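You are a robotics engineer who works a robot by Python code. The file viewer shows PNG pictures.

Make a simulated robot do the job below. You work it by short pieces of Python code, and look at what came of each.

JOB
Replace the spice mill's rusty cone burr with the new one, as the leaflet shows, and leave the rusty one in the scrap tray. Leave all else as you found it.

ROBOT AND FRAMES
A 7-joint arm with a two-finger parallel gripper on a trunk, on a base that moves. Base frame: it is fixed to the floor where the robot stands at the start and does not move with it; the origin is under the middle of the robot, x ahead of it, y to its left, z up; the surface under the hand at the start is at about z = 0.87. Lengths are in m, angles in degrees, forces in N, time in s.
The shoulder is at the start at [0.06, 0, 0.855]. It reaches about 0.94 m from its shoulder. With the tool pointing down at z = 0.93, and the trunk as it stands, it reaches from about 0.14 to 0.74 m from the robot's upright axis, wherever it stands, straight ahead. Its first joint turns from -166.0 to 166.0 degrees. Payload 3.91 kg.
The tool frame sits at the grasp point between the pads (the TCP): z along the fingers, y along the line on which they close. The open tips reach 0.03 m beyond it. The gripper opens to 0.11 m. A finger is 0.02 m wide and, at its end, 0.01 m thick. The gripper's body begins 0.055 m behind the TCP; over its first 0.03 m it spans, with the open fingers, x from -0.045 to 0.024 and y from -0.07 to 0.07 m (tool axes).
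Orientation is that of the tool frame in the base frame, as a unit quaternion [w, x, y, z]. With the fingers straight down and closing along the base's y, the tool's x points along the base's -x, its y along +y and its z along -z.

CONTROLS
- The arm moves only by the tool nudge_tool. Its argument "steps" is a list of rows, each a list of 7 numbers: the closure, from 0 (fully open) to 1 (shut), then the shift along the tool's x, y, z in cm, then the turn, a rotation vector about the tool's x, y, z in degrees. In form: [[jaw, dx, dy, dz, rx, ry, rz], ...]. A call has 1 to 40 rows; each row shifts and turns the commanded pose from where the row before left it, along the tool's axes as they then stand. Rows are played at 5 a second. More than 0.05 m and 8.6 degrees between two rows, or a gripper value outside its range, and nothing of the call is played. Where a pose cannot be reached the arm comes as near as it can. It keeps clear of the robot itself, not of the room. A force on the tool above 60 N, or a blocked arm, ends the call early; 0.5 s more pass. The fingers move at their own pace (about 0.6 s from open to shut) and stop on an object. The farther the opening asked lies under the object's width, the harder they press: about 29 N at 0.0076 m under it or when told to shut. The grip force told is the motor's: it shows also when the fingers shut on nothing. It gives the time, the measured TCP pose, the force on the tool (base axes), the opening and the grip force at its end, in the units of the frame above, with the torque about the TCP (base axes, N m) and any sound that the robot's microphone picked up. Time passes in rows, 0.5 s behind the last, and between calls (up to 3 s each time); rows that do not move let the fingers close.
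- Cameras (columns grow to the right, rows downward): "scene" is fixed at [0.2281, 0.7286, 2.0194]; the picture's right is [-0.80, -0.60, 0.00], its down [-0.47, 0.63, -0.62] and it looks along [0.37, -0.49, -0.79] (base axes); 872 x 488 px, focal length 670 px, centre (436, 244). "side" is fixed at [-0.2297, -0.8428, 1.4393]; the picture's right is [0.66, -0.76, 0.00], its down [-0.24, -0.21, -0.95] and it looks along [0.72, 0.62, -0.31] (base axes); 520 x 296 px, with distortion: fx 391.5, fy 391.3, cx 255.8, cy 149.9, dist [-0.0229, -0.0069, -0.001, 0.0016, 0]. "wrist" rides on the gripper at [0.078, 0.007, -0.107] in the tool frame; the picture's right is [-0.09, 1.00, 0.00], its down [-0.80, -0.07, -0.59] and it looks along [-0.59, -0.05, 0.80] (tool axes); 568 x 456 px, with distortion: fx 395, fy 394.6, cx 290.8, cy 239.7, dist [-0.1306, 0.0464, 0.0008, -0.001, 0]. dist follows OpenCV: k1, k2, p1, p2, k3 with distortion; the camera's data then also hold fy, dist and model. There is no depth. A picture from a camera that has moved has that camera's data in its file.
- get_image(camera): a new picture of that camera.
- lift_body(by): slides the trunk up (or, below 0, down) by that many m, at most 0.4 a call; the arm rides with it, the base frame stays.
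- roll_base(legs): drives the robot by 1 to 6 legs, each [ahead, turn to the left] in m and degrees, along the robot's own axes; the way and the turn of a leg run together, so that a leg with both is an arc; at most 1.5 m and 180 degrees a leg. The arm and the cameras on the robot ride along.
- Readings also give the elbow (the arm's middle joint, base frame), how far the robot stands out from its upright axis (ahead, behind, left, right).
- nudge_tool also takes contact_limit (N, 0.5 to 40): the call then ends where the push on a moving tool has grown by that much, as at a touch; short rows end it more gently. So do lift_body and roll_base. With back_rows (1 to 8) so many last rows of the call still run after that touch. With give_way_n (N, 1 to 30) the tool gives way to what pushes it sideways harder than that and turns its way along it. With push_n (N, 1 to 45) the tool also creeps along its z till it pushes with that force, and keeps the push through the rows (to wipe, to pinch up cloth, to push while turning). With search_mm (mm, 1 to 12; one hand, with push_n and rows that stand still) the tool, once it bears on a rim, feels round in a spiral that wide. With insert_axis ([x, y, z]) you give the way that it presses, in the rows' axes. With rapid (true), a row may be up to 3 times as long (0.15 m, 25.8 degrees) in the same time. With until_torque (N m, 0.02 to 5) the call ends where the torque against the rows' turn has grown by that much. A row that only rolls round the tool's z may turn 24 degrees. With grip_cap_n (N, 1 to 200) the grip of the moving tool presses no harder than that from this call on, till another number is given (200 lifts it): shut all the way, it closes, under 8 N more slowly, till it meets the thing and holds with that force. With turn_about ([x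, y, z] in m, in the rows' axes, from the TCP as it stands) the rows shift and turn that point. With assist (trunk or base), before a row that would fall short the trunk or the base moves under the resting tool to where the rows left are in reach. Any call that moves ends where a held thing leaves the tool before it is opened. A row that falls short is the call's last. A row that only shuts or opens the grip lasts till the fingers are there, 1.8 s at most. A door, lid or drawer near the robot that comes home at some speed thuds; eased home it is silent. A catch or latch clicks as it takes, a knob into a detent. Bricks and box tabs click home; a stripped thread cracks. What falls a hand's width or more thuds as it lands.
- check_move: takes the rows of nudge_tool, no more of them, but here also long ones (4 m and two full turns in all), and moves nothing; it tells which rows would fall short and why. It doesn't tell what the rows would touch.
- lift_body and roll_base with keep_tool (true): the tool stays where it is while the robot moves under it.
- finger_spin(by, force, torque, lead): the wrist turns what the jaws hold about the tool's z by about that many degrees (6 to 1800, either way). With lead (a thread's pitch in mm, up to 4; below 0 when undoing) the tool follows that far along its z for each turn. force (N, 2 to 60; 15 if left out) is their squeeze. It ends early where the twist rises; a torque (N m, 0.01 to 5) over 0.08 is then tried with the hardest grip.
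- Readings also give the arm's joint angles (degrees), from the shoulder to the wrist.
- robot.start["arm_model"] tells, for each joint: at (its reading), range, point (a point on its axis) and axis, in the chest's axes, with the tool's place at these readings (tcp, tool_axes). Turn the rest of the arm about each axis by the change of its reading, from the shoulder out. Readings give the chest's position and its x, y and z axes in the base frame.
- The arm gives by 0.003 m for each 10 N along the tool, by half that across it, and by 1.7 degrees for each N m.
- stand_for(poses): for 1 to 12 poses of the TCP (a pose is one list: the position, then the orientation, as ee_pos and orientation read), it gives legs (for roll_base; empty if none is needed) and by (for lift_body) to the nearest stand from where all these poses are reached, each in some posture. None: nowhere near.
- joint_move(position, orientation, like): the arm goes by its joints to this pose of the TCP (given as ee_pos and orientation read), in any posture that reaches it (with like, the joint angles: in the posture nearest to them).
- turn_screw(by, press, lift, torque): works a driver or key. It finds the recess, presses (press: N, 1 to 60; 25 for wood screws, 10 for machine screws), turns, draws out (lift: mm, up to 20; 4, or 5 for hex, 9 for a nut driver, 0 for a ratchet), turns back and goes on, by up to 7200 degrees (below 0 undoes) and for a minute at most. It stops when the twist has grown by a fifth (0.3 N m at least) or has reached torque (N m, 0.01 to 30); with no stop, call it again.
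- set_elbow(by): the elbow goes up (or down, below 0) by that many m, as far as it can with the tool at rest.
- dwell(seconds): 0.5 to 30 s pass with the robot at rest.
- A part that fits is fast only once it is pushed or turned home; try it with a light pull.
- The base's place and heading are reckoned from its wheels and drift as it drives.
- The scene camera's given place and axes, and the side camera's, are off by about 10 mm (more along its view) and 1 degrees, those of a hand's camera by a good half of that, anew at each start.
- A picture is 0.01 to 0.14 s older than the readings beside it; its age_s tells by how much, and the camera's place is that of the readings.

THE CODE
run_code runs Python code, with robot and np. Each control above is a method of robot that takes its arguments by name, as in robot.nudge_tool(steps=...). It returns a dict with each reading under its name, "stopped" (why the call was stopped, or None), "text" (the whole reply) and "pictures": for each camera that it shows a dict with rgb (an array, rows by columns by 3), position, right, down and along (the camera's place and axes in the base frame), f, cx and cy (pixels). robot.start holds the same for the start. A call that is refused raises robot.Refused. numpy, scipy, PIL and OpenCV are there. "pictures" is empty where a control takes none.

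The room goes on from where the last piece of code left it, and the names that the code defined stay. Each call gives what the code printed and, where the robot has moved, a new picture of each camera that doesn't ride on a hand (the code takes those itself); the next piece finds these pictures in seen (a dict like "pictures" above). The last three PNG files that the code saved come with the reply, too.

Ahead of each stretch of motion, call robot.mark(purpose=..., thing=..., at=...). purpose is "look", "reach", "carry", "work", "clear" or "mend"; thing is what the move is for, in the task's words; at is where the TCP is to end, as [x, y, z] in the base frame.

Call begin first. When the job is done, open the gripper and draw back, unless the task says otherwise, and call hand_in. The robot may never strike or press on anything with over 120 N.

Request:
begin()

```text
The code runs in /workdir/runs/start0.
t: 0.0
ee_pos: [0.4503, 0.1083, 1.1991]
orientation: [0.0, 0.0, 1.0, -0.001]
contact_force: [0.7, 0.2, 1.0]
moment: [-0.01, -0.03, -0.01]
gripper_width: 0.11
gripper_force: 0.0
joint angles: [-16.9, 10.0, -1.9, 55.2, 0.4, 114.8, 15.2]
elbow: [0.1597, 0.0282, 1.2263]
trunk travel left (down, up): [-0.3, 0.31]
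robot x, y, heading: [0.0015, -0.0013, -0.1]
stands out: [0.5, 0.25, 0.258, 0.258]
chest position: [0.0001, -0.0005, 0.8538]
chest axes: [[1.0, 0.0, 0.0], [0.0, 1.0, -0.0001], [0.0, 0.0001, 1.0]]
at 0 s; pictures: scene, side
```

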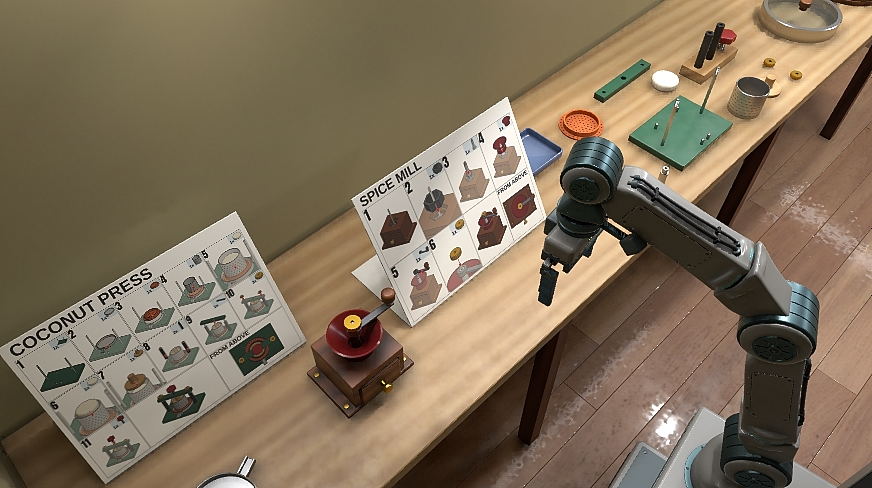

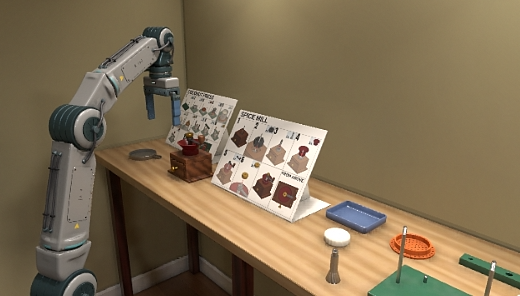

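```python
from PIL import Image
import cv2, json
print(robot.start.keys())
print(robot.start['arm_model'])
def save(p,name,scale=1,box=None):
    im=Image.fromarray(np.asarray(p['rgb']).astype(np.uint8))
    if box: im=im.crop(box)
    if scale!=1: im=im.resize((int(im.width*scale),int(im.height*scale)),Image.LANCZOS)
    im.save(name)
sc=robot.get_image(camera='scene'); 
print(sc.keys())
sc=sc['pictures']['scene']
w=robot.get_image(camera='wrist')['pictures']['wrist']
print({k:v for k,v in w.items() if k!='rgb'})
print({k:v for k,v in sc.items() if k!='rgb'})
save(sc,'a.png',5,(340,85,560,335))
save(sc,'b.png',6,(290,270,430,430))
save(w,'c.png',2)
```

```text
dict_keys(['stopped', 'text', 't', 'ee_pos', 'orientation', 'contact_force', 'moment', 'gripper_width', 'gripper_force', 'joint angles', 'elbow', 'trunk travel left (down, up)', 'robot x, y, heading', 'stands out', 'chest position', 'chest axes', 'pictures', 'arm_model'])
{'at': [-16.89, 9.96, -1.91, 55.22, 0.36, 114.82, 15.16], 'range': [[-164.0, 164.0], [-84.0, 118.0], [-147.0, 147.0], [2.0, 147.0], [-164.0, 164.0], [-115.0, 115.0], [-172.0, 172.0]], 'point': [[0.06, -0.0001, -0.1599], [0.06, -0.0001, 0.0001], [0.0788, 0.0056, 0.1123], [0.1588, 0.0286, 0.3678], [0.2416, 0.0512, 0.4491], [0.4501, 0.1077, 0.549], [0.4501, 0.1077, 0.479]], 'axis': [[0.0, 0.0001, -1.0], [-0.2906, 0.9569, 0.0001], [0.1655, 0.0502, 0.9849], [-0.259, 0.9659, -0.0057], [0.876, 0.2374, 0.4198], [-0.2616, 0.9652, 0.0001], [0.0001, 0.0001, -1.0]], 'slides': [False, False, False, False, False, False, False], 'tcp': [0.4501, 0.1078, 0.344], 'tool_axes': [[-1.0, -0.0001, -0.0001], [-0.0001, 1.0, 0.0001], [0.0001, 0.0001, -1.0]]}
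dict_keys(['stopped', 'text', 'taken', 'pictures'])
{'position': array([0.3713, 0.1146, 1.3058]), 'right': array([8.86e-02, 9.96e-01, 4.00e-04]), 'down': array([ 0.8011, -0.0715,  0.5943]), 'along': array([ 0.592 , -0.0523, -0.8043]), 'f': 395.0, 'cx': 290.8, 'cy': 239.7, 'fy': 394.6, 'dist': array([-0.1306,  0.0464,  0.0008, -0.001 ,  0.    ]), 'model': 'radial', 'age_s': 0.043}
{'position': array([0.2281, 0.7286, 2.0194]), 'right': array([-0.7989, -0.6015,  0.    ]), 'down': array([-0.4724,  0.6275, -0.6189]), 'along': array([ 0.3723, -0.4944, -0.7855]), 'f': 670.4, 'cx': 436.0, 'cy': 244.0, 'age_s': 0.03}
at 0 s; pictures: a.png, b.png, c.png
```

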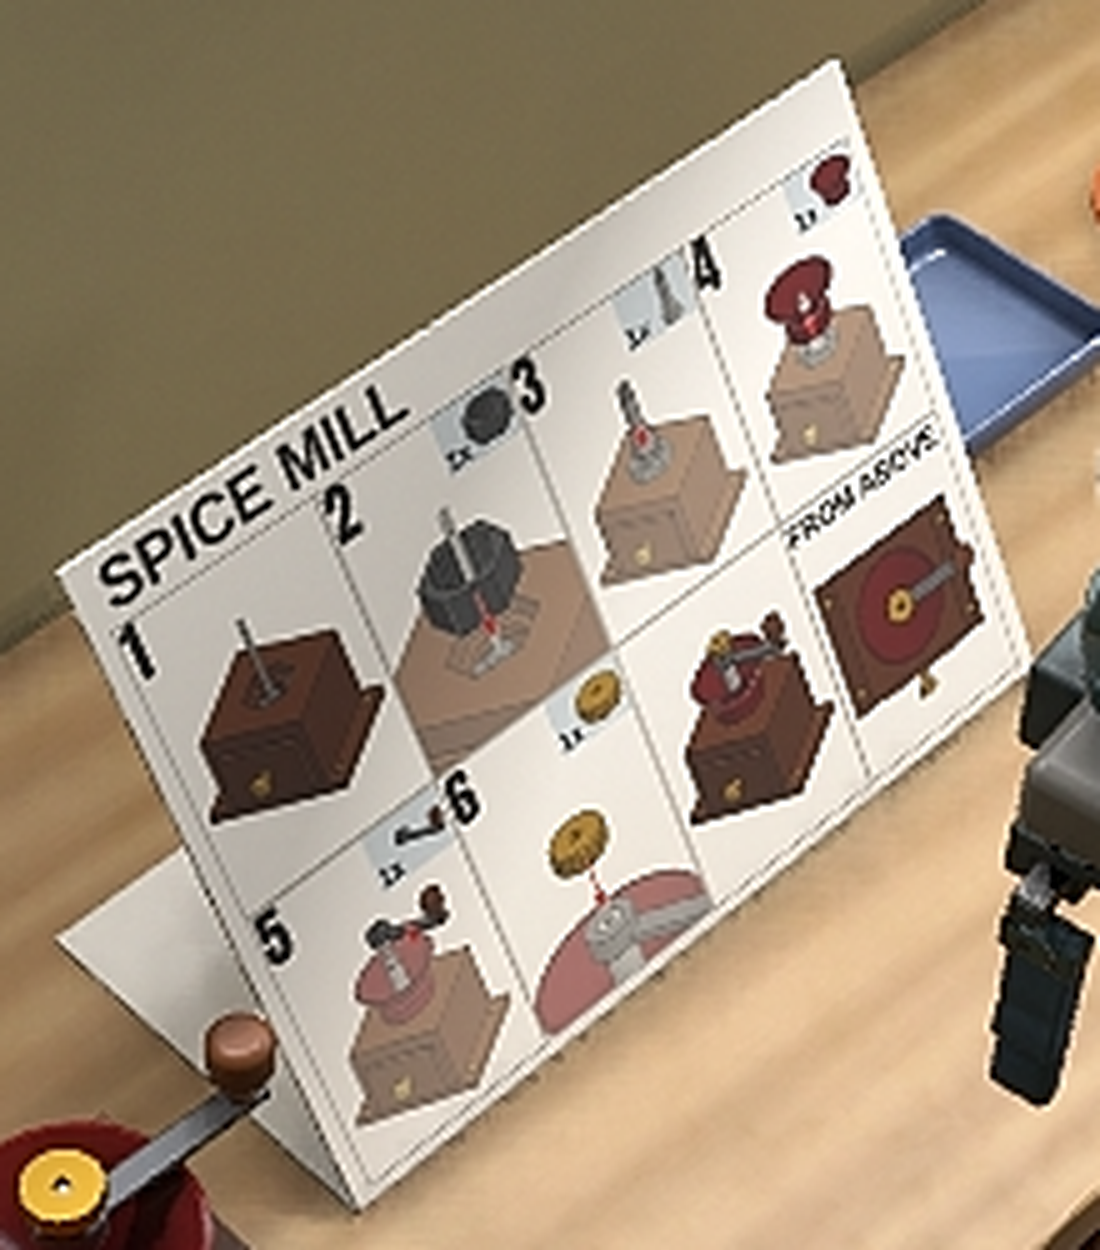

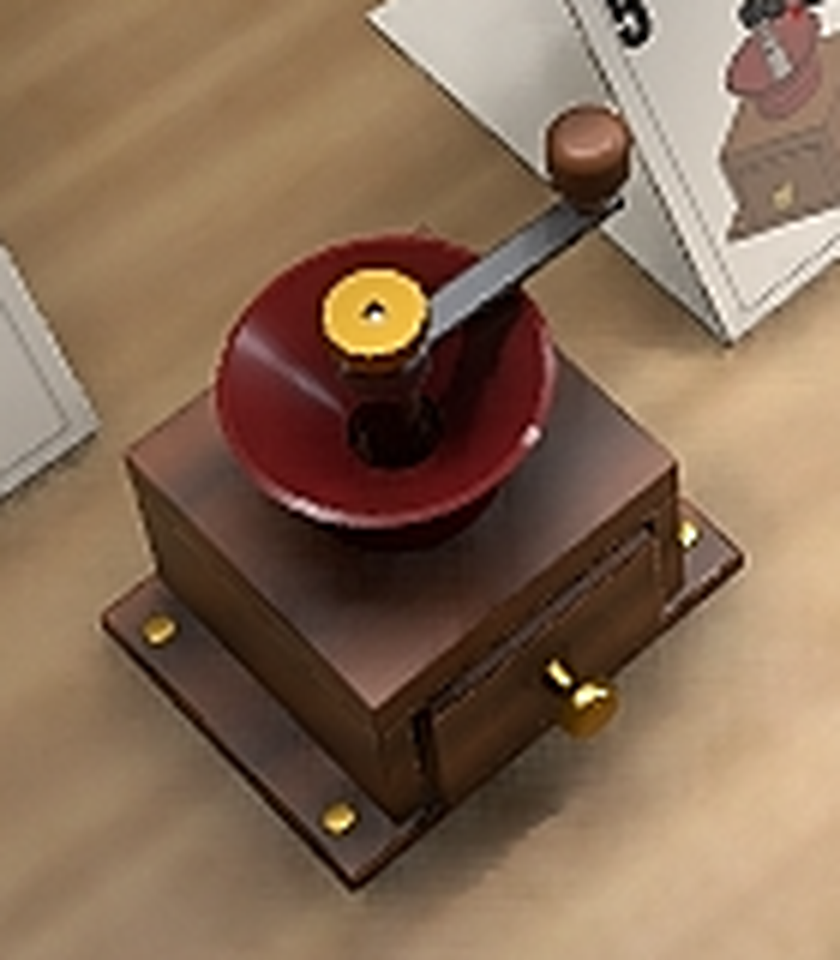

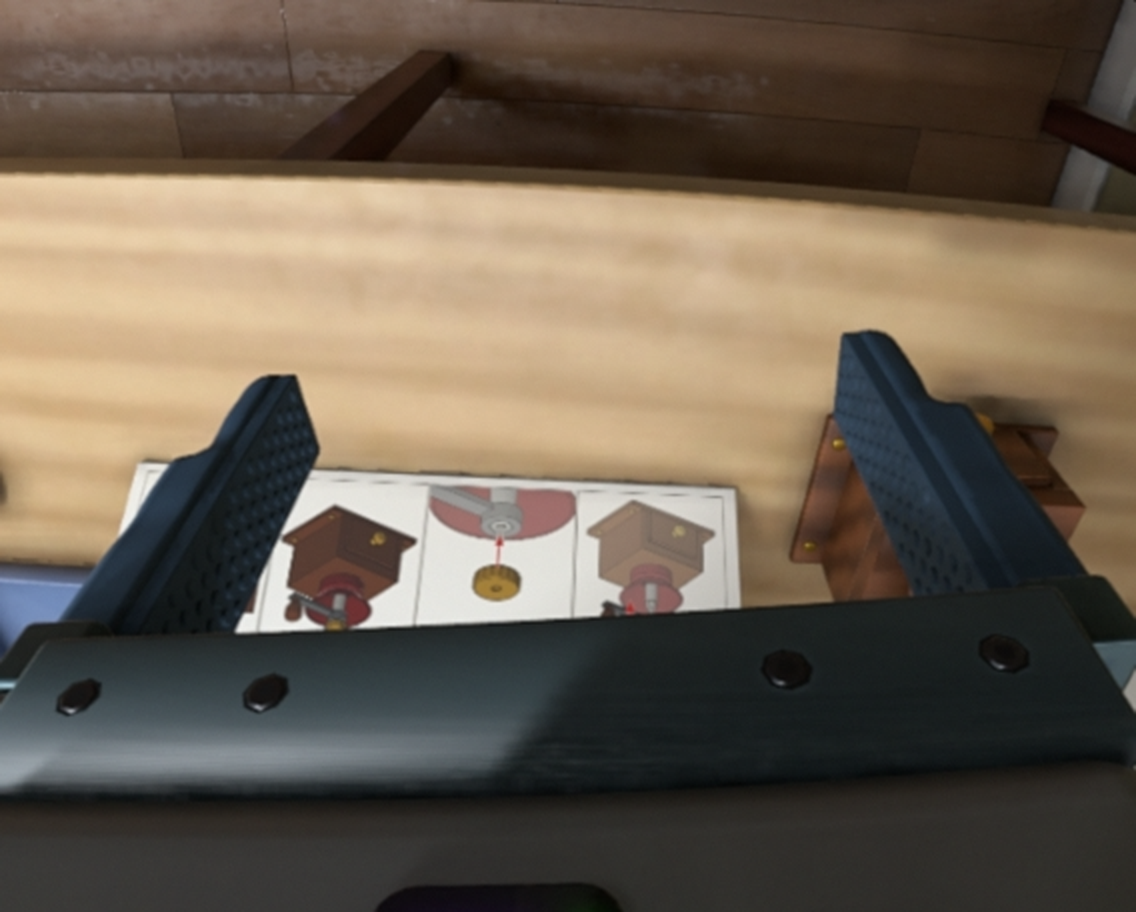

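```python
sd=robot.get_image(camera='side')['pictures']['side']
print({k:v for k,v in sd.items() if k!='rgb'})
save(sc,'a.png',4,(520,0,872,230))
save(sd,'b.png',5,(150,80,340,230))
save(sd,'c.png',5,(290,180,520,296))
```

```text
{'position': array([-0.2297, -0.8428,  1.4393]), 'right': array([ 0.6554, -0.7552,  0.    ]), 'down': array([-0.2369, -0.2056, -0.9495]), 'along': array([ 0.7171,  0.6224, -0.3137]), 'f': 391.5, 'cx': 255.8, 'cy': 149.9, 'fy': 391.3, 'dist': array([-0.0229, -0.0069, -0.001 ,  0.0016,  0.    ]), 'model': 'radial', 'age_s': 0.037}
at 0 s; pictures: a.png, b.png, c.png
```

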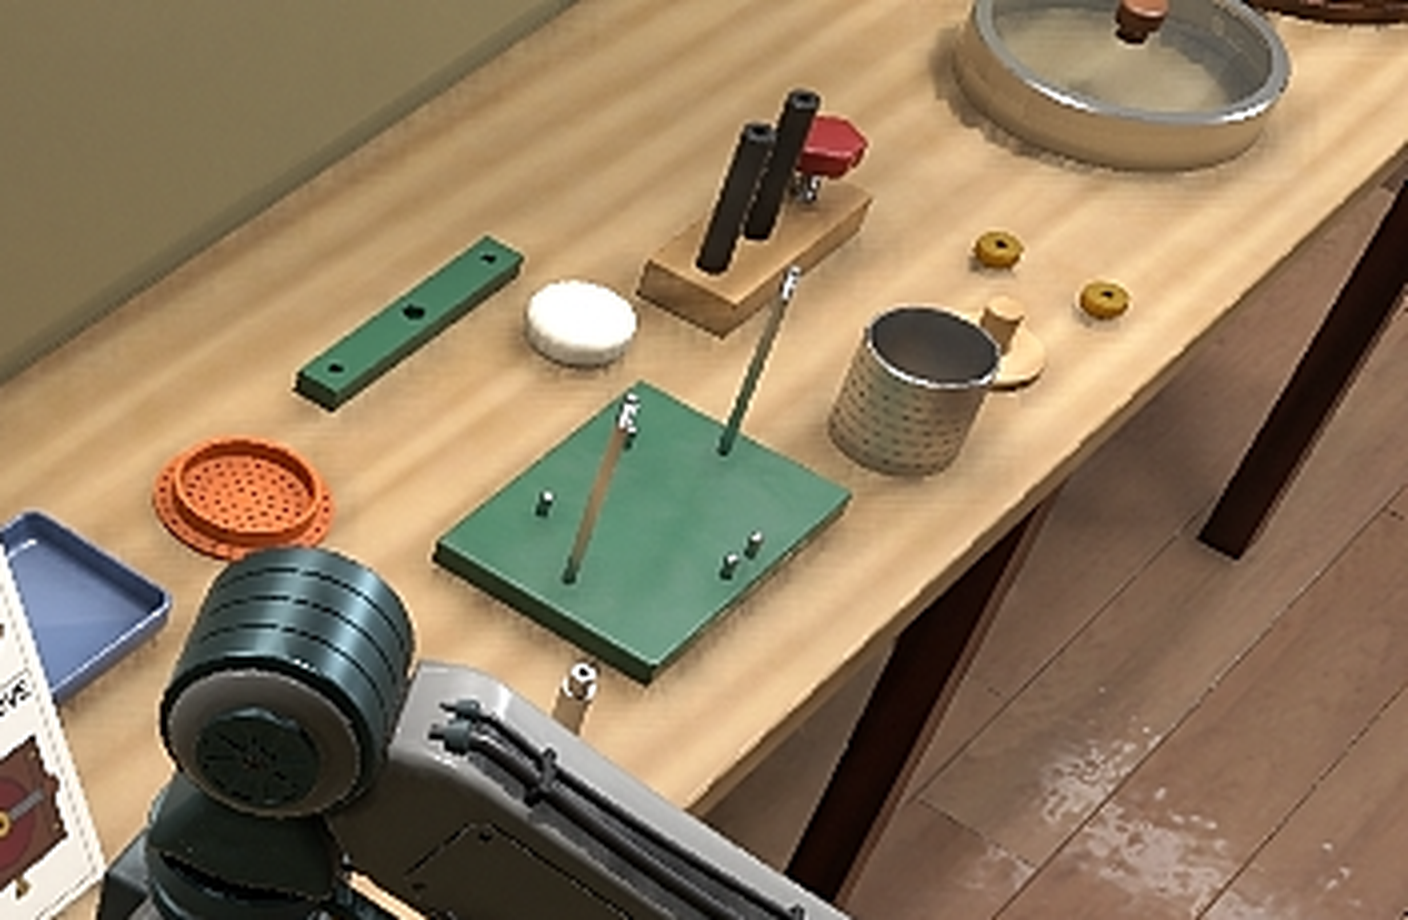

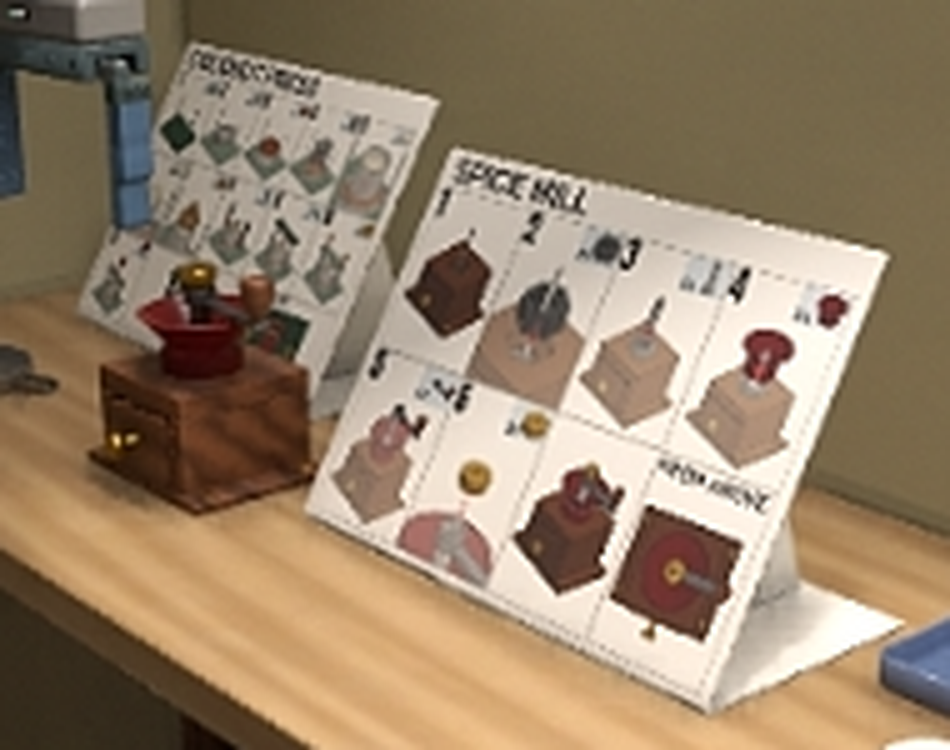

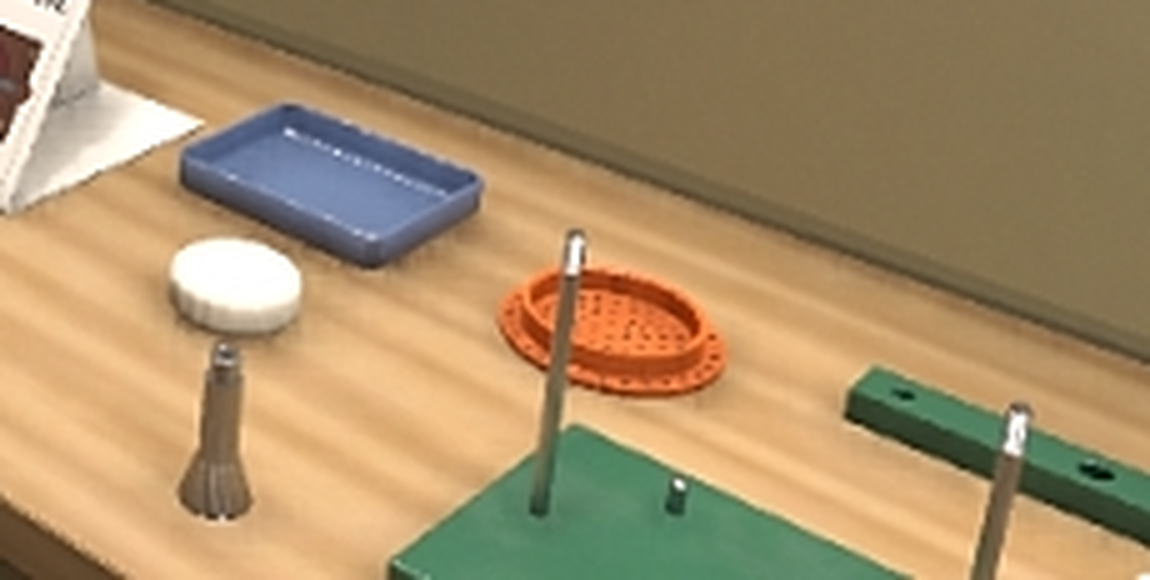

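```python
from scipy.spatial.transform import Rotation as Rot
np.set_printoptions(precision=4,suppress=True)
def ray(p,u,v):
    K=np.array([[p['f'],0,p['cx']],[0,p.get('fy',p['f']),p['cy']],[0,0,1.]])
    d=p.get('dist',np.zeros(5))
    xy=cv2.undistortPointsIter(np.array([[[u,v]]],float),K,np.array(d,float),None,None,(3,50,1e-10))[0,0]
    r=xy[0]*np.array(p['right'])+xy[1]*np.array(p['down'])+np.array(p['along'])
    return np.array(p['position']),r/np.linalg.norm(r)
def onz(p,u,v,z):
    o,r=ray(p,u,v); return o+r*(z-o[2])/r[2]
def tri(*obs):
    A=np.zeros((3,3));b=np.zeros(3);R=[]
    for p,u,v in obs:
        o,r=ray(p,u,v);M=np.eye(3)-np.outer(r,r);A+=M;b+=M@o;R.append((o,M))
    X=np.linalg.solve(A,b)
    return X,[round(float(np.linalg.norm(M@(X-o))),4) for o,M in R]
def proj(p,X):
    X=np.atleast_2d(X)-np.array(p['position'])
    c=np.stack([X@p['right'],X@p['down'],X@p['along']],1)
    K=np.array([[p['f'],0,p['cx']],[0,p.get('fy',p['f']),p['cy']],[0,0,1.]])
    uv,_=cv2.projectPoints(c.astype(float),np.zeros(3),np.zeros(3),K,np.array(p.get('dist',np.zeros(5)),float))
    return uv[:,0]
print('nut',tri((sc,290+374/6,270+312/6),(sd,150+196/5,80+268/5)))
print('knob',tri((sc,290+588/6,270+140/6),(sd,150+257/5,80+278/5)))
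print('drawer knob',tri((sc,290+590/6,270+708/6),(sd,150+116/5,80+442/5)))
print('burr top',tri((sc,520+582/4,675/4),(sd,290+226/5,180+348/5)))
print('rod1 top',tri((sc,520+630/4,398/4),(sd,290+576/5,180+234/5)))
print('rod2 top',tri((sc,520+793/4,270/4),(sd,290+1019/5,180+406/5)))
print('leaf TL',tri((sc,340+58/5,85+572/5),(sd,150+452/5,80+148/5)))
print('leaf TR',tri((sc,340+836/5,85+60/5),(sd,150+888/5,80+254/5)))
print('leaf BL',tri((sc,340+358/5,85+1210/5),(sd,150+305/5,80+512/5)))
print('leaf BR',tri((sc,340+1033/5,85+662/5),(sd,150+710/5,80+712/5)))
print('burr base',onz(sd,290+216/5,180+500/5,0.87))
for u,v in [(290,104),(484,178),(372,245),(181,156)]: print('tray',onz(sd,290+u/5,180+v/5,0.885))
print('white',onz(sd,290+236/5,180+270/5,0.885))
for u,v in [(104,620),(354,880),(744,556)]: print('mill base',onz(sc,290+u/6,270+v/6,0.876))
for u,v in [(126,458),(376,712),(678,462)]: print('mill top',onz(sc,290+u/6,270+v/6,0.945))
for u,v in [(400,478),(560,330),(700,195)]: print('edge',onz(sc,u,v,0.87))
```

```text
nut (array([0.7153, 0.3241, 1.0181]), [0.0002, 0.0002])
knob (array([0.7032, 0.242 , 1.0262]), [0.0034, 0.0034])
drawer knob (array([0.6338, 0.3374, 0.8904]), [0.0031, 0.0031])
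burr top (array([ 0.4712, -0.4613,  0.9293]), [0.0151, 0.0151])
rod1 top (array([ 0.5254, -0.5944,  1.0146]), [0.0137, 0.0137])
rod2 top (array([ 0.4969, -0.7661,  1.017 ]), [0.016, 0.016])
leaf TL (array([0.8428, 0.1676, 1.1145]), [0.0015, 0.0015])
leaf TR (array([ 0.7798, -0.2499,  1.1144]), [0.0075, 0.0075])
leaf BL (array([0.6962, 0.1913, 0.8514]), [0.0037, 0.0037])
leaf BR (array([ 0.6341, -0.2285,  0.8526]), [0.0096, 0.0096])
burr base [ 0.4635 -0.478   0.87  ]
tray [ 0.8356 -0.3136  0.885 ]
tray [ 0.8199 -0.4513  0.885 ]
tray [ 0.7024 -0.4367  0.885 ]
tray [ 0.7262 -0.2986  0.885 ]
white [ 0.6286 -0.3926  0.885 ]
mill base [0.7771 0.4027 0.876 ]
mill base [0.6568 0.4204 0.876 ]
mill base [0.6304 0.2641 0.876 ]
mill top [0.7765 0.3788 0.945 ]
mill top [0.6603 0.3963 0.945 ]
mill top [0.6418 0.2791 0.945 ]
edge [0.5154 0.4496 0.87  ]
edge [0.446  0.0307 0.87  ]
edge [ 0.3713 -0.478   0.87  ]
at 0 s; pictures: none, as the robot has not moved
```

```python
for u,v in [(528,443),(518,437),(828,137)]: print('leg foot',onz(sc,u,v,0.0))
for u,v in [(440,62),]: print('leg foot wrist',onz(w,u/2,v/2,0.0))
print('leg2 wrist',onz(w,1050/2,115/2,0))
for u,v in [(0,175),(500,178),(1100,226)]: print('edge wrist',onz(w,u/2,v/2,0.87))
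save(sc,'a.png',4,(580,370,872,488))
def qdown(yaw):
    R=Rot.from_euler('z',yaw,degrees=True)*Rot.from_matrix(np.diag([-1,1,-1.]))
    x,y,z,ww=R.as_quat(); return [ww,x,y,z]
poses=[[0.715,0.324,0.97]+qdown(0),[0.715,0.324,1.15]+qdown(0),[0.465,-0.475,0.91]+qdown(-30),[0.76,-0.375,0.90]+qdown(-20),[0.76,-0.375,1.1]+qdown(-20)]
r=robot.stand_for(poses=[[float(a) for a in p] for p in poses]); print(r['text'])
# rectified leaflet
src=np.float32([[340+58/5,85+572/5],[340+836/5,85+60/5],[340+1033/5,85+662/5],[340+358/5,85+1210/5]])
acc=np.mean([robot.get_image(camera='scene')['pictures']['scene']['rgb'].astype(float) for i in range(6)],0)
H=cv2.getPerspectiveTransform(src,np.float32([[0,0],[1400,0],[1400,1000],[0,1000]]))
Image.fromarray(cv2.warpPerspective(acc.astype(np.uint8),H,(1400,1000),flags=cv2.INTER_CUBIC)).save('b.png')
```

```text
leg foot [ 0.4832 -0.0854  0.    ]
leg foot [ 0.5185 -0.083   0.    ]
leg foot [ 0.1709 -2.054   0.    ]
leg foot wrist [ 0.5262 -0.1143  0.    ]
leg2 wrist [0.67  0.848 0.   ]
edge wrist [ 0.4489 -0.2222  0.87  ]
edge wrist [0.485  0.0602 0.87  ]
edge wrist [0.535  0.4048 0.87  ]
legs: [[0.0, -18.4], [0.2372, 0.0], [0.0, 18.4]]
by: 0.3
at 0 s; pictures: scene, side, a.png, b.png
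```

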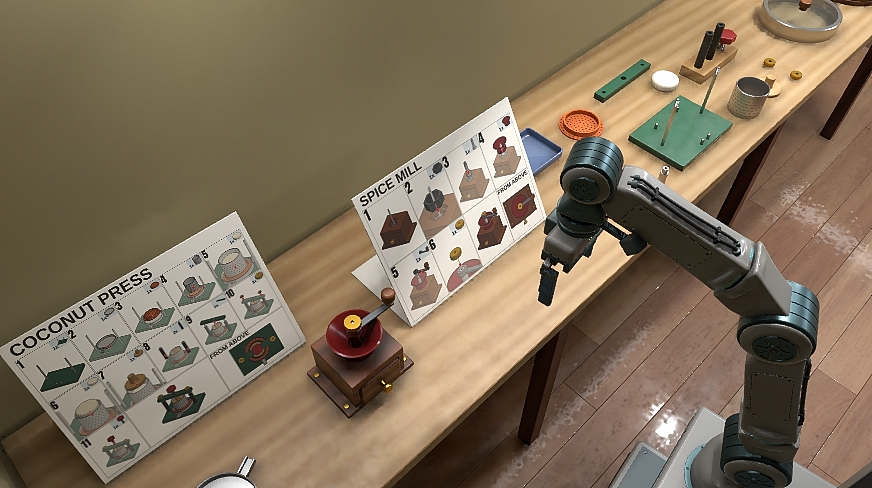

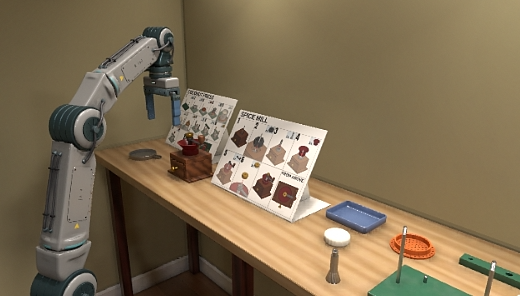

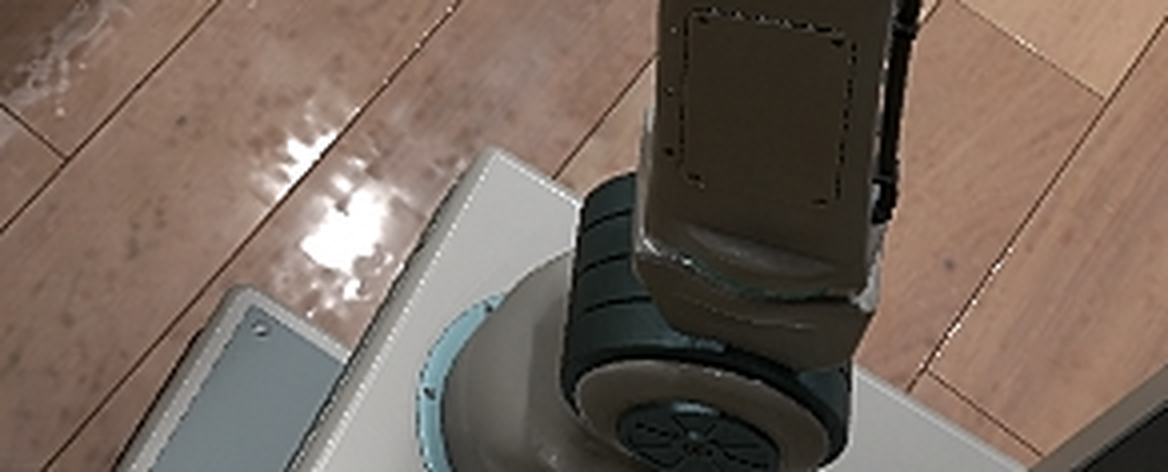

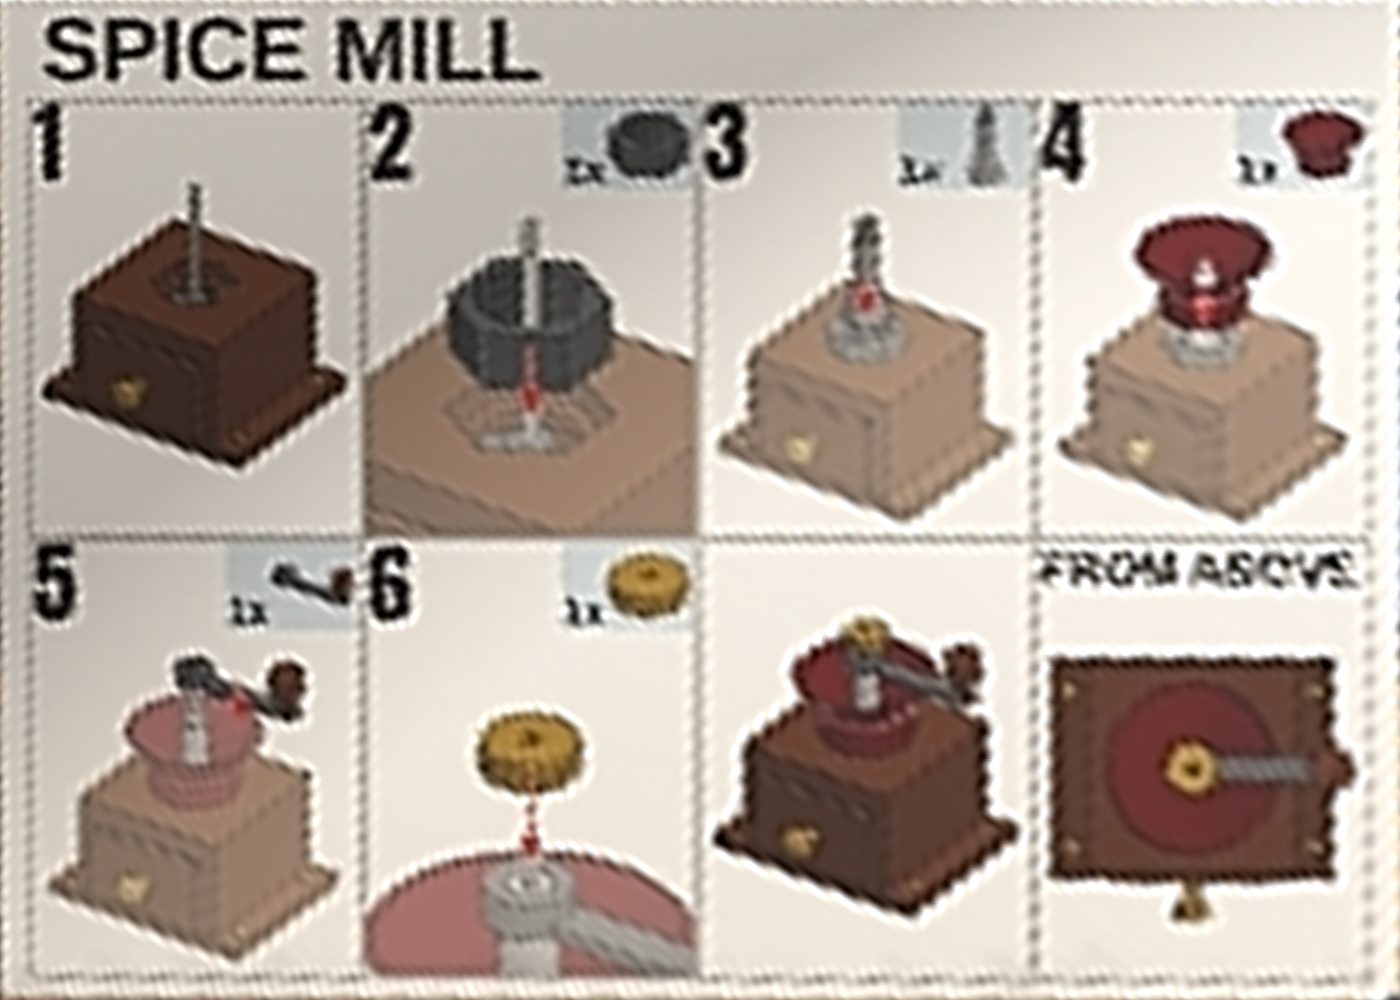

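```python
for z in (0.15,0.25,0.3,0.35): print('base corner',onz(sc,640,442,z))
for z in (0.6,0.65,0.69): print('torso corner',onz(sc,703,407,z))
am=robot.start['arm_model']
AT=np.array(am['at']);AX=np.array(am['axis']);PT=np.array(am['point']);RG=np.array(am['range'])
def fk(q):
    R=np.eye(3);t=np.zeros(3)
    for i in range(7):
        Ri=Rot.from_rotvec(AX[i]/np.linalg.norm(AX[i])*np.radians(q[i]-AT[i])).as_matrix()
        ti=PT[i]-Ri@PT[i]
        t=R@ti+t;R=R@Ri
    return R@np.array(am['tcp'])+t, R@np.array(am['tool_axes']).T
from scipy.optimize import least_squares
def Rdown(yaw): return (Rot.from_euler('z',yaw,degrees=True)*Rot.from_matrix(np.diag([-1,1,-1.]))).as_matrix()
def ik(P,R,chest,hd=0,q0=AT):
    Rc=Rot.from_euler('z',hd,degrees=True).as_matrix()
    P=Rc.T@(np.array(P)-chest);R=Rc.T@R
    def f(q):
        p,r=fk(q);return np.r_[(p-P)*1000,Rot.from_matrix(r@R.T).as_rotvec()*300,(q-q0)*0.003]
    s=least_squares(f,np.clip(q0,RG[:,0]+.1,RG[:,1]-.1),bounds=(RG[:,0],RG[:,1]))
    return s.x,np.linalg.norm(s.fun[:6])
for bx in (0.13,0.17,0.2):
  for cz in (0.854,1.0,1.1,1.15):
    print(bx,cz)
    for P,y in [([0.715,0.324,0.97],0),([0.715,0.324,1.13],0),([0.58,0.15,0.89],0),([0.465,-0.475,0.91],-30),([0.74,-0.375,0.92],-20),([0.74,-0.375,1.0],-20)]:
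        q,e=ik(P,Rdown(y),np.array([bx,0,cz]));print('   ',P,q.round(0),round(e,1))
```

```text
base corner [ 0.2082 -0.2215  0.15  ]
base corner [ 0.2092 -0.1706  0.25  ]
base corner [ 0.2098 -0.1452  0.3   ]
base corner [ 0.2103 -0.1198  0.35  ]
torso corner [ 0.136  -0.1531  0.6   ]
torso corner [ 0.1392 -0.122   0.65  ]
torso corner [ 0.1418 -0.0972  0.69  ]
0.13 0.854
    [0.715, 0.324, 0.97] [-32.  39.  -0.  49.   0.  92.  32.] 0.0
    [0.715, 0.324, 1.13] [-32.  43.   0.  17.  -0. 115.  32.] 43.2
    [0.58, 0.15, 0.89] [-21.   8.   0. 110.  -0.  62.  21.] 0.0
    [0.465, -0.475, 0.91] [ 46.  27. -21.  80.  10.  74. -37.] 0.0
    [0.74, -0.375, 0.92] [ 33.  51.  -6.  35.   4.  94. -16.] 0.0
    [0.74, -0.375, 1.0] [ 32.  57. -17.  12.  15. 110. -16.] 15.9
0.13 1.0
    [0.715, 0.324, 0.97] [-32.  41.  -0.  70.   0.  69.  32.] 0.0
    [0.715, 0.324, 1.13] [-32.  40.  -0.  46.   0.  95.  32.] 0.0
    [0.58, 0.15, 0.89] [-22.  20.  -1. 121.   0.  39.  21.] 0.0
    [0.465, -0.475, 0.91] [ 50.  35. -15.  92.  10.  54. -38.] 0.0
    [0.74, -0.375, 0.92] [ 31.  52.  -6.  57.   5.  71. -17.] 0.0
    [0.74, -0.375, 1.0] [ 32.  50.  -7.  49.   5.  82. -17.] 0.0
0.13 1.1
    [0.715, 0.324, 0.97] [-32.  47.  -1.  76.   1.  57.  31.] 0.0
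    [0.715, 0.324, 1.13] [-32.  39.  -0.  64.   0.  78.  32.] 0.0
    [0.58, 0.15, 0.89] [-22.  33.  -1. 123.   2.  24.  19.] 0.0
    [0.465, -0.475, 0.91] [ 54.  43.  -8.  95.   8.  42. -36.] 0.0
    [0.74, -0.375, 0.92] [ 32.  59.  -5.  62.   5.  60. -17.] 0.0
    [0.74, -0.375, 1.0] [ 31.  53.  -6.  59.   5.  69. -17.] 0.0
0.13 1.15
    [0.715, 0.324, 0.97] [-33.  51.  -2.  77.   2.  52.  31.] 0.0
    [0.715, 0.324, 1.13] [-32.  40.  -0.  69.   0.  71.  32.] 0.0
    [0.58, 0.15, 0.89] [-22.  40.  -1. 122.   3.  18.  19.] 0.0
    [0.465, -0.475, 0.91] [ 57.  49.  -4.  95.   5.  37. -34.] 0.0
    [0.74, -0.375, 0.92] [ 32.  63.  -4.  61.   4.  56. -17.] 0.0
    [0.74, -0.375, 1.0] [ 32.  56.  -6.  61.   5.  63. -17.] 0.0
0.17 0.854
    [0.715, 0.324, 0.97] [-33.  32.   1.  62.  -0.  87.  34.] 0.0
    [0.715, 0.324, 1.13] [-34.  39.  -0.  23.  -0. 115.  34.] 23.1
    [0.58, 0.15, 0.89] [-21.   3.   2. 116.  -0.  61.  23.] 0.0
    [0.465, -0.475, 0.91] [ 47.  25. -23.  85.  10.  73. -41.] 0.0
    [0.74, -0.375, 0.92] [ 32.  42.  -9.  52.   6.  86. -19.] 0.0
    [0.74, -0.375, 1.0] [ 35.  46.  -6.  31.   4. 103. -18.] 0.0
0.17 1.0
    [0.715, 0.324, 0.97] [-34.  35.   0.  80.  -0.  65.  34.] 0.0
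    [0.715, 0.324, 1.13] [-33.  32.   1.  59.  -0.  89.  34.] 0.0
    [0.58, 0.15, 0.89] [-23.  16.  -0. 127.   0.  36.  23.] 0.0
    [0.465, -0.475, 0.91] [ 52.  33. -16.  97.  11.  52. -42.] 0.0
    [0.74, -0.375, 0.92] [ 32.  46.  -8.  69.   6.  65. -20.] 0.0
    [0.74, -0.375, 1.0] [ 32.  43.  -9.  62.   6.  76. -20.] 0.0
0.17 1.1
    [0.715, 0.324, 0.97] [-34.  42.  -1.  85.   1.  53.  33.] 0.0
    [0.715, 0.324, 1.13] [-33.  33.   1.  74.  -0.  73.  34.] 0.0
    [0.58, 0.15, 0.89] [-25.  30.  -2. 129.   2.  20.  21.] 0.0
    [0.465, -0.475, 0.91] [ 58.  41.  -8.  99.   8.  40. -40.] 0.0
    [0.74, -0.375, 0.92] [ 33.  53.  -5.  73.   5.  55. -20.] 0.0
    [0.74, -0.375, 1.0] [ 32.  47.  -7.  70.   6.  63. -20.] 0.0
0.17 1.15
    [0.715, 0.324, 0.97] [-35.  46.  -2.  86.   2.  47.  33.] 0.0
    [0.715, 0.324, 1.13] [-34.  35.   0.  79.  -0.  66.  34.] 0.0
    [0.58, 0.15, 0.89] [-24.  38.  -1. 129.   4.  13.  20.] 0.0
    [0.465, -0.475, 0.91] [ 61.  47.  -3.  99.   4.  34. -37.] 0.0
    [0.74, -0.375, 0.92] [ 34.  58.  -4.  73.   5.  50. -19.] 0.0
    [0.74, -0.375, 1.0] [ 33.  51.  -6.  72.   6.  58. -20.] 0.0
0.2 0.854
    [0.715, 0.324, 0.97] [-34.  27.   2.  69.  -1.  84.  36.] 0.0
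    [0.715, 0.324, 1.13] [-35.  36.  -0.  28.  -0. 115.  35.] 9.7
    [0.58, 0.15, 0.89] [-22.  -1.   3. 121.   0.  60.  25.] 0.0
    [0.465, -0.475, 0.91] [ 48.  23. -25.  88.  10.  72. -45.] 0.0
    [0.74, -0.375, 0.92] [ 32.  37. -11.  61.   7.  82. -22.] 0.0
    [0.74, -0.375, 1.0] [ 34.  39.  -9.  45.   6.  97. -21.] 0.0
0.2 1.0
    [0.715, 0.324, 0.97] [-35.  32.   1.  86.  -1.  62.  36.] 0.0
    [0.715, 0.324, 1.13] [-34.  27.   2.  67.  -1.  86.  36.] 0.0
    [0.58, 0.15, 0.89] [-24.  13.   1. 132.  -0.  35.  25.] 0.0
    [0.465, -0.475, 0.91] [ 54.  31. -17.  99.  11.  51. -46.] 0.0
    [0.74, -0.375, 0.92] [ 33.  42.  -9.  76.   7.  62. -22.] 0.0
    [0.74, -0.375, 1.0] [ 32.  38. -11.  70.   7.  73. -22.] 0.0
0.2 1.1
    [0.715, 0.324, 0.97] [-36.  39.  -1.  92.   1.  50.  35.] 0.0
    [0.715, 0.324, 1.13] [-34.  29.   2.  81.  -1.  71.  36.] 0.0
    [0.58, 0.15, 0.89] [-27.  28.  -2. 134.   3.  18.  22.] 0.0
    [0.465, -0.475, 0.91] [ 61.  40.  -7. 102.   8.  38. -43.] 0.0
    [0.74, -0.375, 0.92] [ 35.  50.  -6.  80.   6.  51. -22.] 0.0
    [0.74, -0.375, 1.0] [ 33.  44.  -8.  77.   7.  60. -22.] 0.0
0.2 1.15
    [0.715, 0.324, 0.97] [-37.  43.  -2.  93.   2.  44.  34.] 0.0
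    [0.715, 0.324, 1.13] [-35.  31.   1.  85.  -1.  64.  36.] 0.0
    [0.58, 0.15, 0.89] [-26.  36.  -1. 134.   5.  10.  21.] 0.0
    [0.465, -0.475, 0.91] [ 65.  45.  -3. 102.   4.  33. -39.] 0.0
    [0.74, -0.375, 0.92] [ 36.  54.  -4.  80.   4.  46. -21.] 0.0
    [0.74, -0.375, 1.0] [ 34.  47.  -7.  79.   6.  54. -22.] 0.0
at 0 s; pictures: none, as the robot has not moved
```

```python
LOG=[]
def Rq(q): return Rot.from_quat([q[1],q[2],q[3],q[0]]).as_matrix()
S={}
def upd(r,show=True):
    S['r']=r;S['p']=np.array(r['ee_pos'],float);S['R']=Rq(r['orientation'])
    if show:
        R=S['R'];yaw=np.degrees(np.arctan2(-R[1,0],-R[0,0]))
        print('t',r['t'],'p',S['p'],'yaw %.2f'%yaw,'z',R[:,2],'F',r['contact_force'],'M',r['moment'],'w',r['gripper_width'],'gf',r['gripper_force'],'stop',r['stopped'])
        print('   q',r['joint angles'])
    return r
W=[]
def wp(name=None,scale=2,n=1):
    ps=[robot.get_image(camera='wrist')['pictures']['wrist'] for i in range(n)]
    p=dict(ps[-1]);p['rgb']=np.mean([x['rgb'].astype(float) for x in ps],0).round().astype(np.uint8)
    p['tp']=S['p'].copy();p['tR']=S['R'].copy();W.append(p);print('wrist pic',len(W)-1)
    if name: save(p,name,scale)
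    return p
upd(robot.start); w['tp']=S['p'].copy();w['tR']=S['R'].copy();W.append(w)
SC=[(sc,sd,S['p'].copy(),S['R'].copy())]
robot.mark(purpose='reach',thing='spice mill',at=[0.62,0.108,1.35])
r=upd(robot.lift_body(by=0.15))
r=upd(robot.roll_base(legs=[[0.17,0]]));print(r['text'])
wp('a.png',2,3);
```

```text
t 0.0 p [0.4503 0.1083 1.1991] yaw -0.00 z [ 0.    -0.002 -1.   ] F [0.7, 0.2, 1.0] M [-0.01, -0.03, -0.01] w 0.11 gf 0.0 stop None
   q [-16.9, 10.0, -1.9, 55.2, 0.4, 114.8, 15.2]
t 2.4 p [0.4502 0.1079 1.3487] yaw -0.00 z [ 0.    -0.002 -1.   ] F [-0.7, 0.1, -0.4] M [0.0, 0.01, 0.0] w 0.11 gf 0.0 stop None
   q [-16.6, 9.9, -1.4, 55.4, 0.3, 114.7, 15.3]
t 4.1 p [0.6204 0.1079 1.3496] yaw -0.00 z [ 0.    -0.002 -1.   ] F [-0.2, 0.5, -0.1] M [-0.03, 0.03, 0.01] w 0.11 gf 0.1 stop None
   q [-16.6, 10.0, -1.4, 55.3, 0.3, 114.8, 15.3]
t: 4.1
ee_pos: [0.6204, 0.1079, 1.3496]
orientation: [0.0, 0.0, 1.0, -0.001]
contact_force: [-0.2, 0.5, -0.1]
moment: [-0.03, 0.03, 0.01]
gripper_width: 0.11
gripper_force: 0.1
joint angles: [-16.6, 10.0, -1.4, 55.3, 0.3, 114.8, 15.3]
elbow: [0.3261, 0.028, 1.3719]
trunk travel left (down, up): [-0.45, 0.16]
robot x, y, heading: [0.1659, -0.0031, -0.1]
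stands out: [0.5, 0.25, 0.258, 0.258]
chest position: [0.1706, -0.0011, 1.0043]
chest axes: [[1.0, 0.0008, -0.0004], [-0.0008, 1.0, -0.0001], [0.0004, 0.0001, 1.0]]
wrist pic 1
at 4 s; pictures: scene, side, a.png
```

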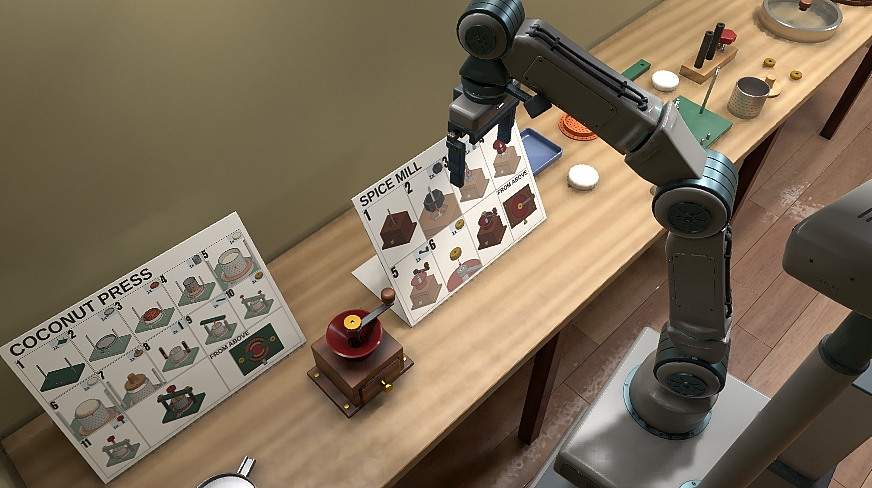

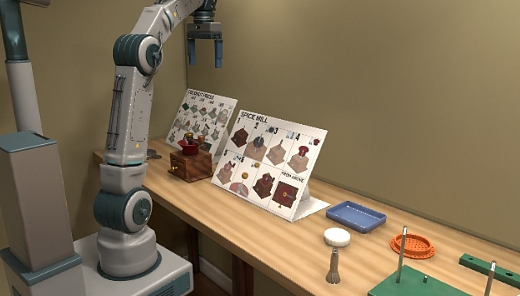

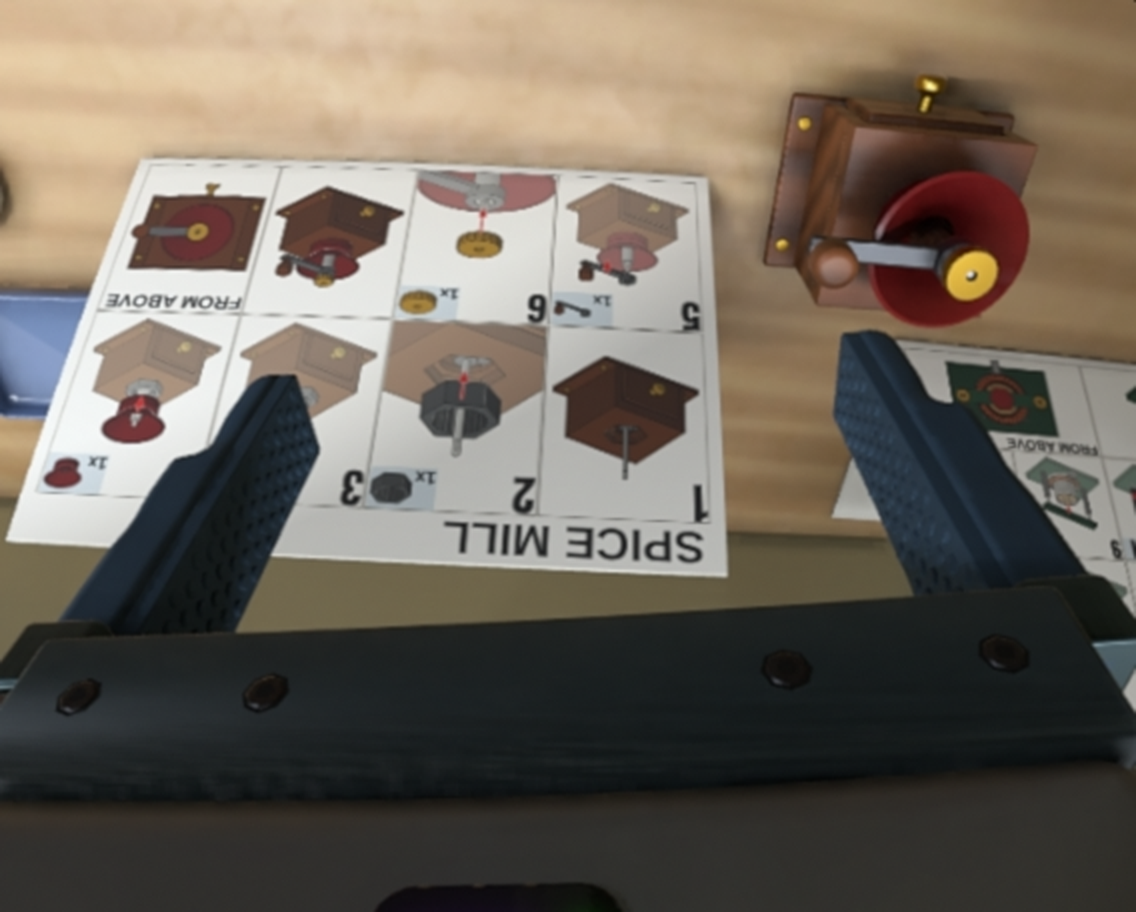

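```python
SC.append((seen['scene'],seen['side'],S['p'].copy(),S['R'].copy()))
p=W[1]
im=Image.fromarray(p['rgb']).crop((0,70,370,295)).resize((1480,900),Image.LANCZOS).rotate(180);im.save('a.png')
save(p,'b.png',7,(375,30,525,175))
print(tri((sc,290+374/6,270+312/6),(sd,150+196/5,80+268/5),(p,972/2,274/2)))
print(tri((sc,290+374/6,270+312/6),(p,972/2,274/2)))
```

```text
(array([0.7212, 0.3267, 1.0195]), [0.0067, 0.0039, 0.0097])
(array([0.7208, 0.3258, 1.0245]), [0.0079, 0.0079])
at 4 s; pictures: a.png, b.png
```

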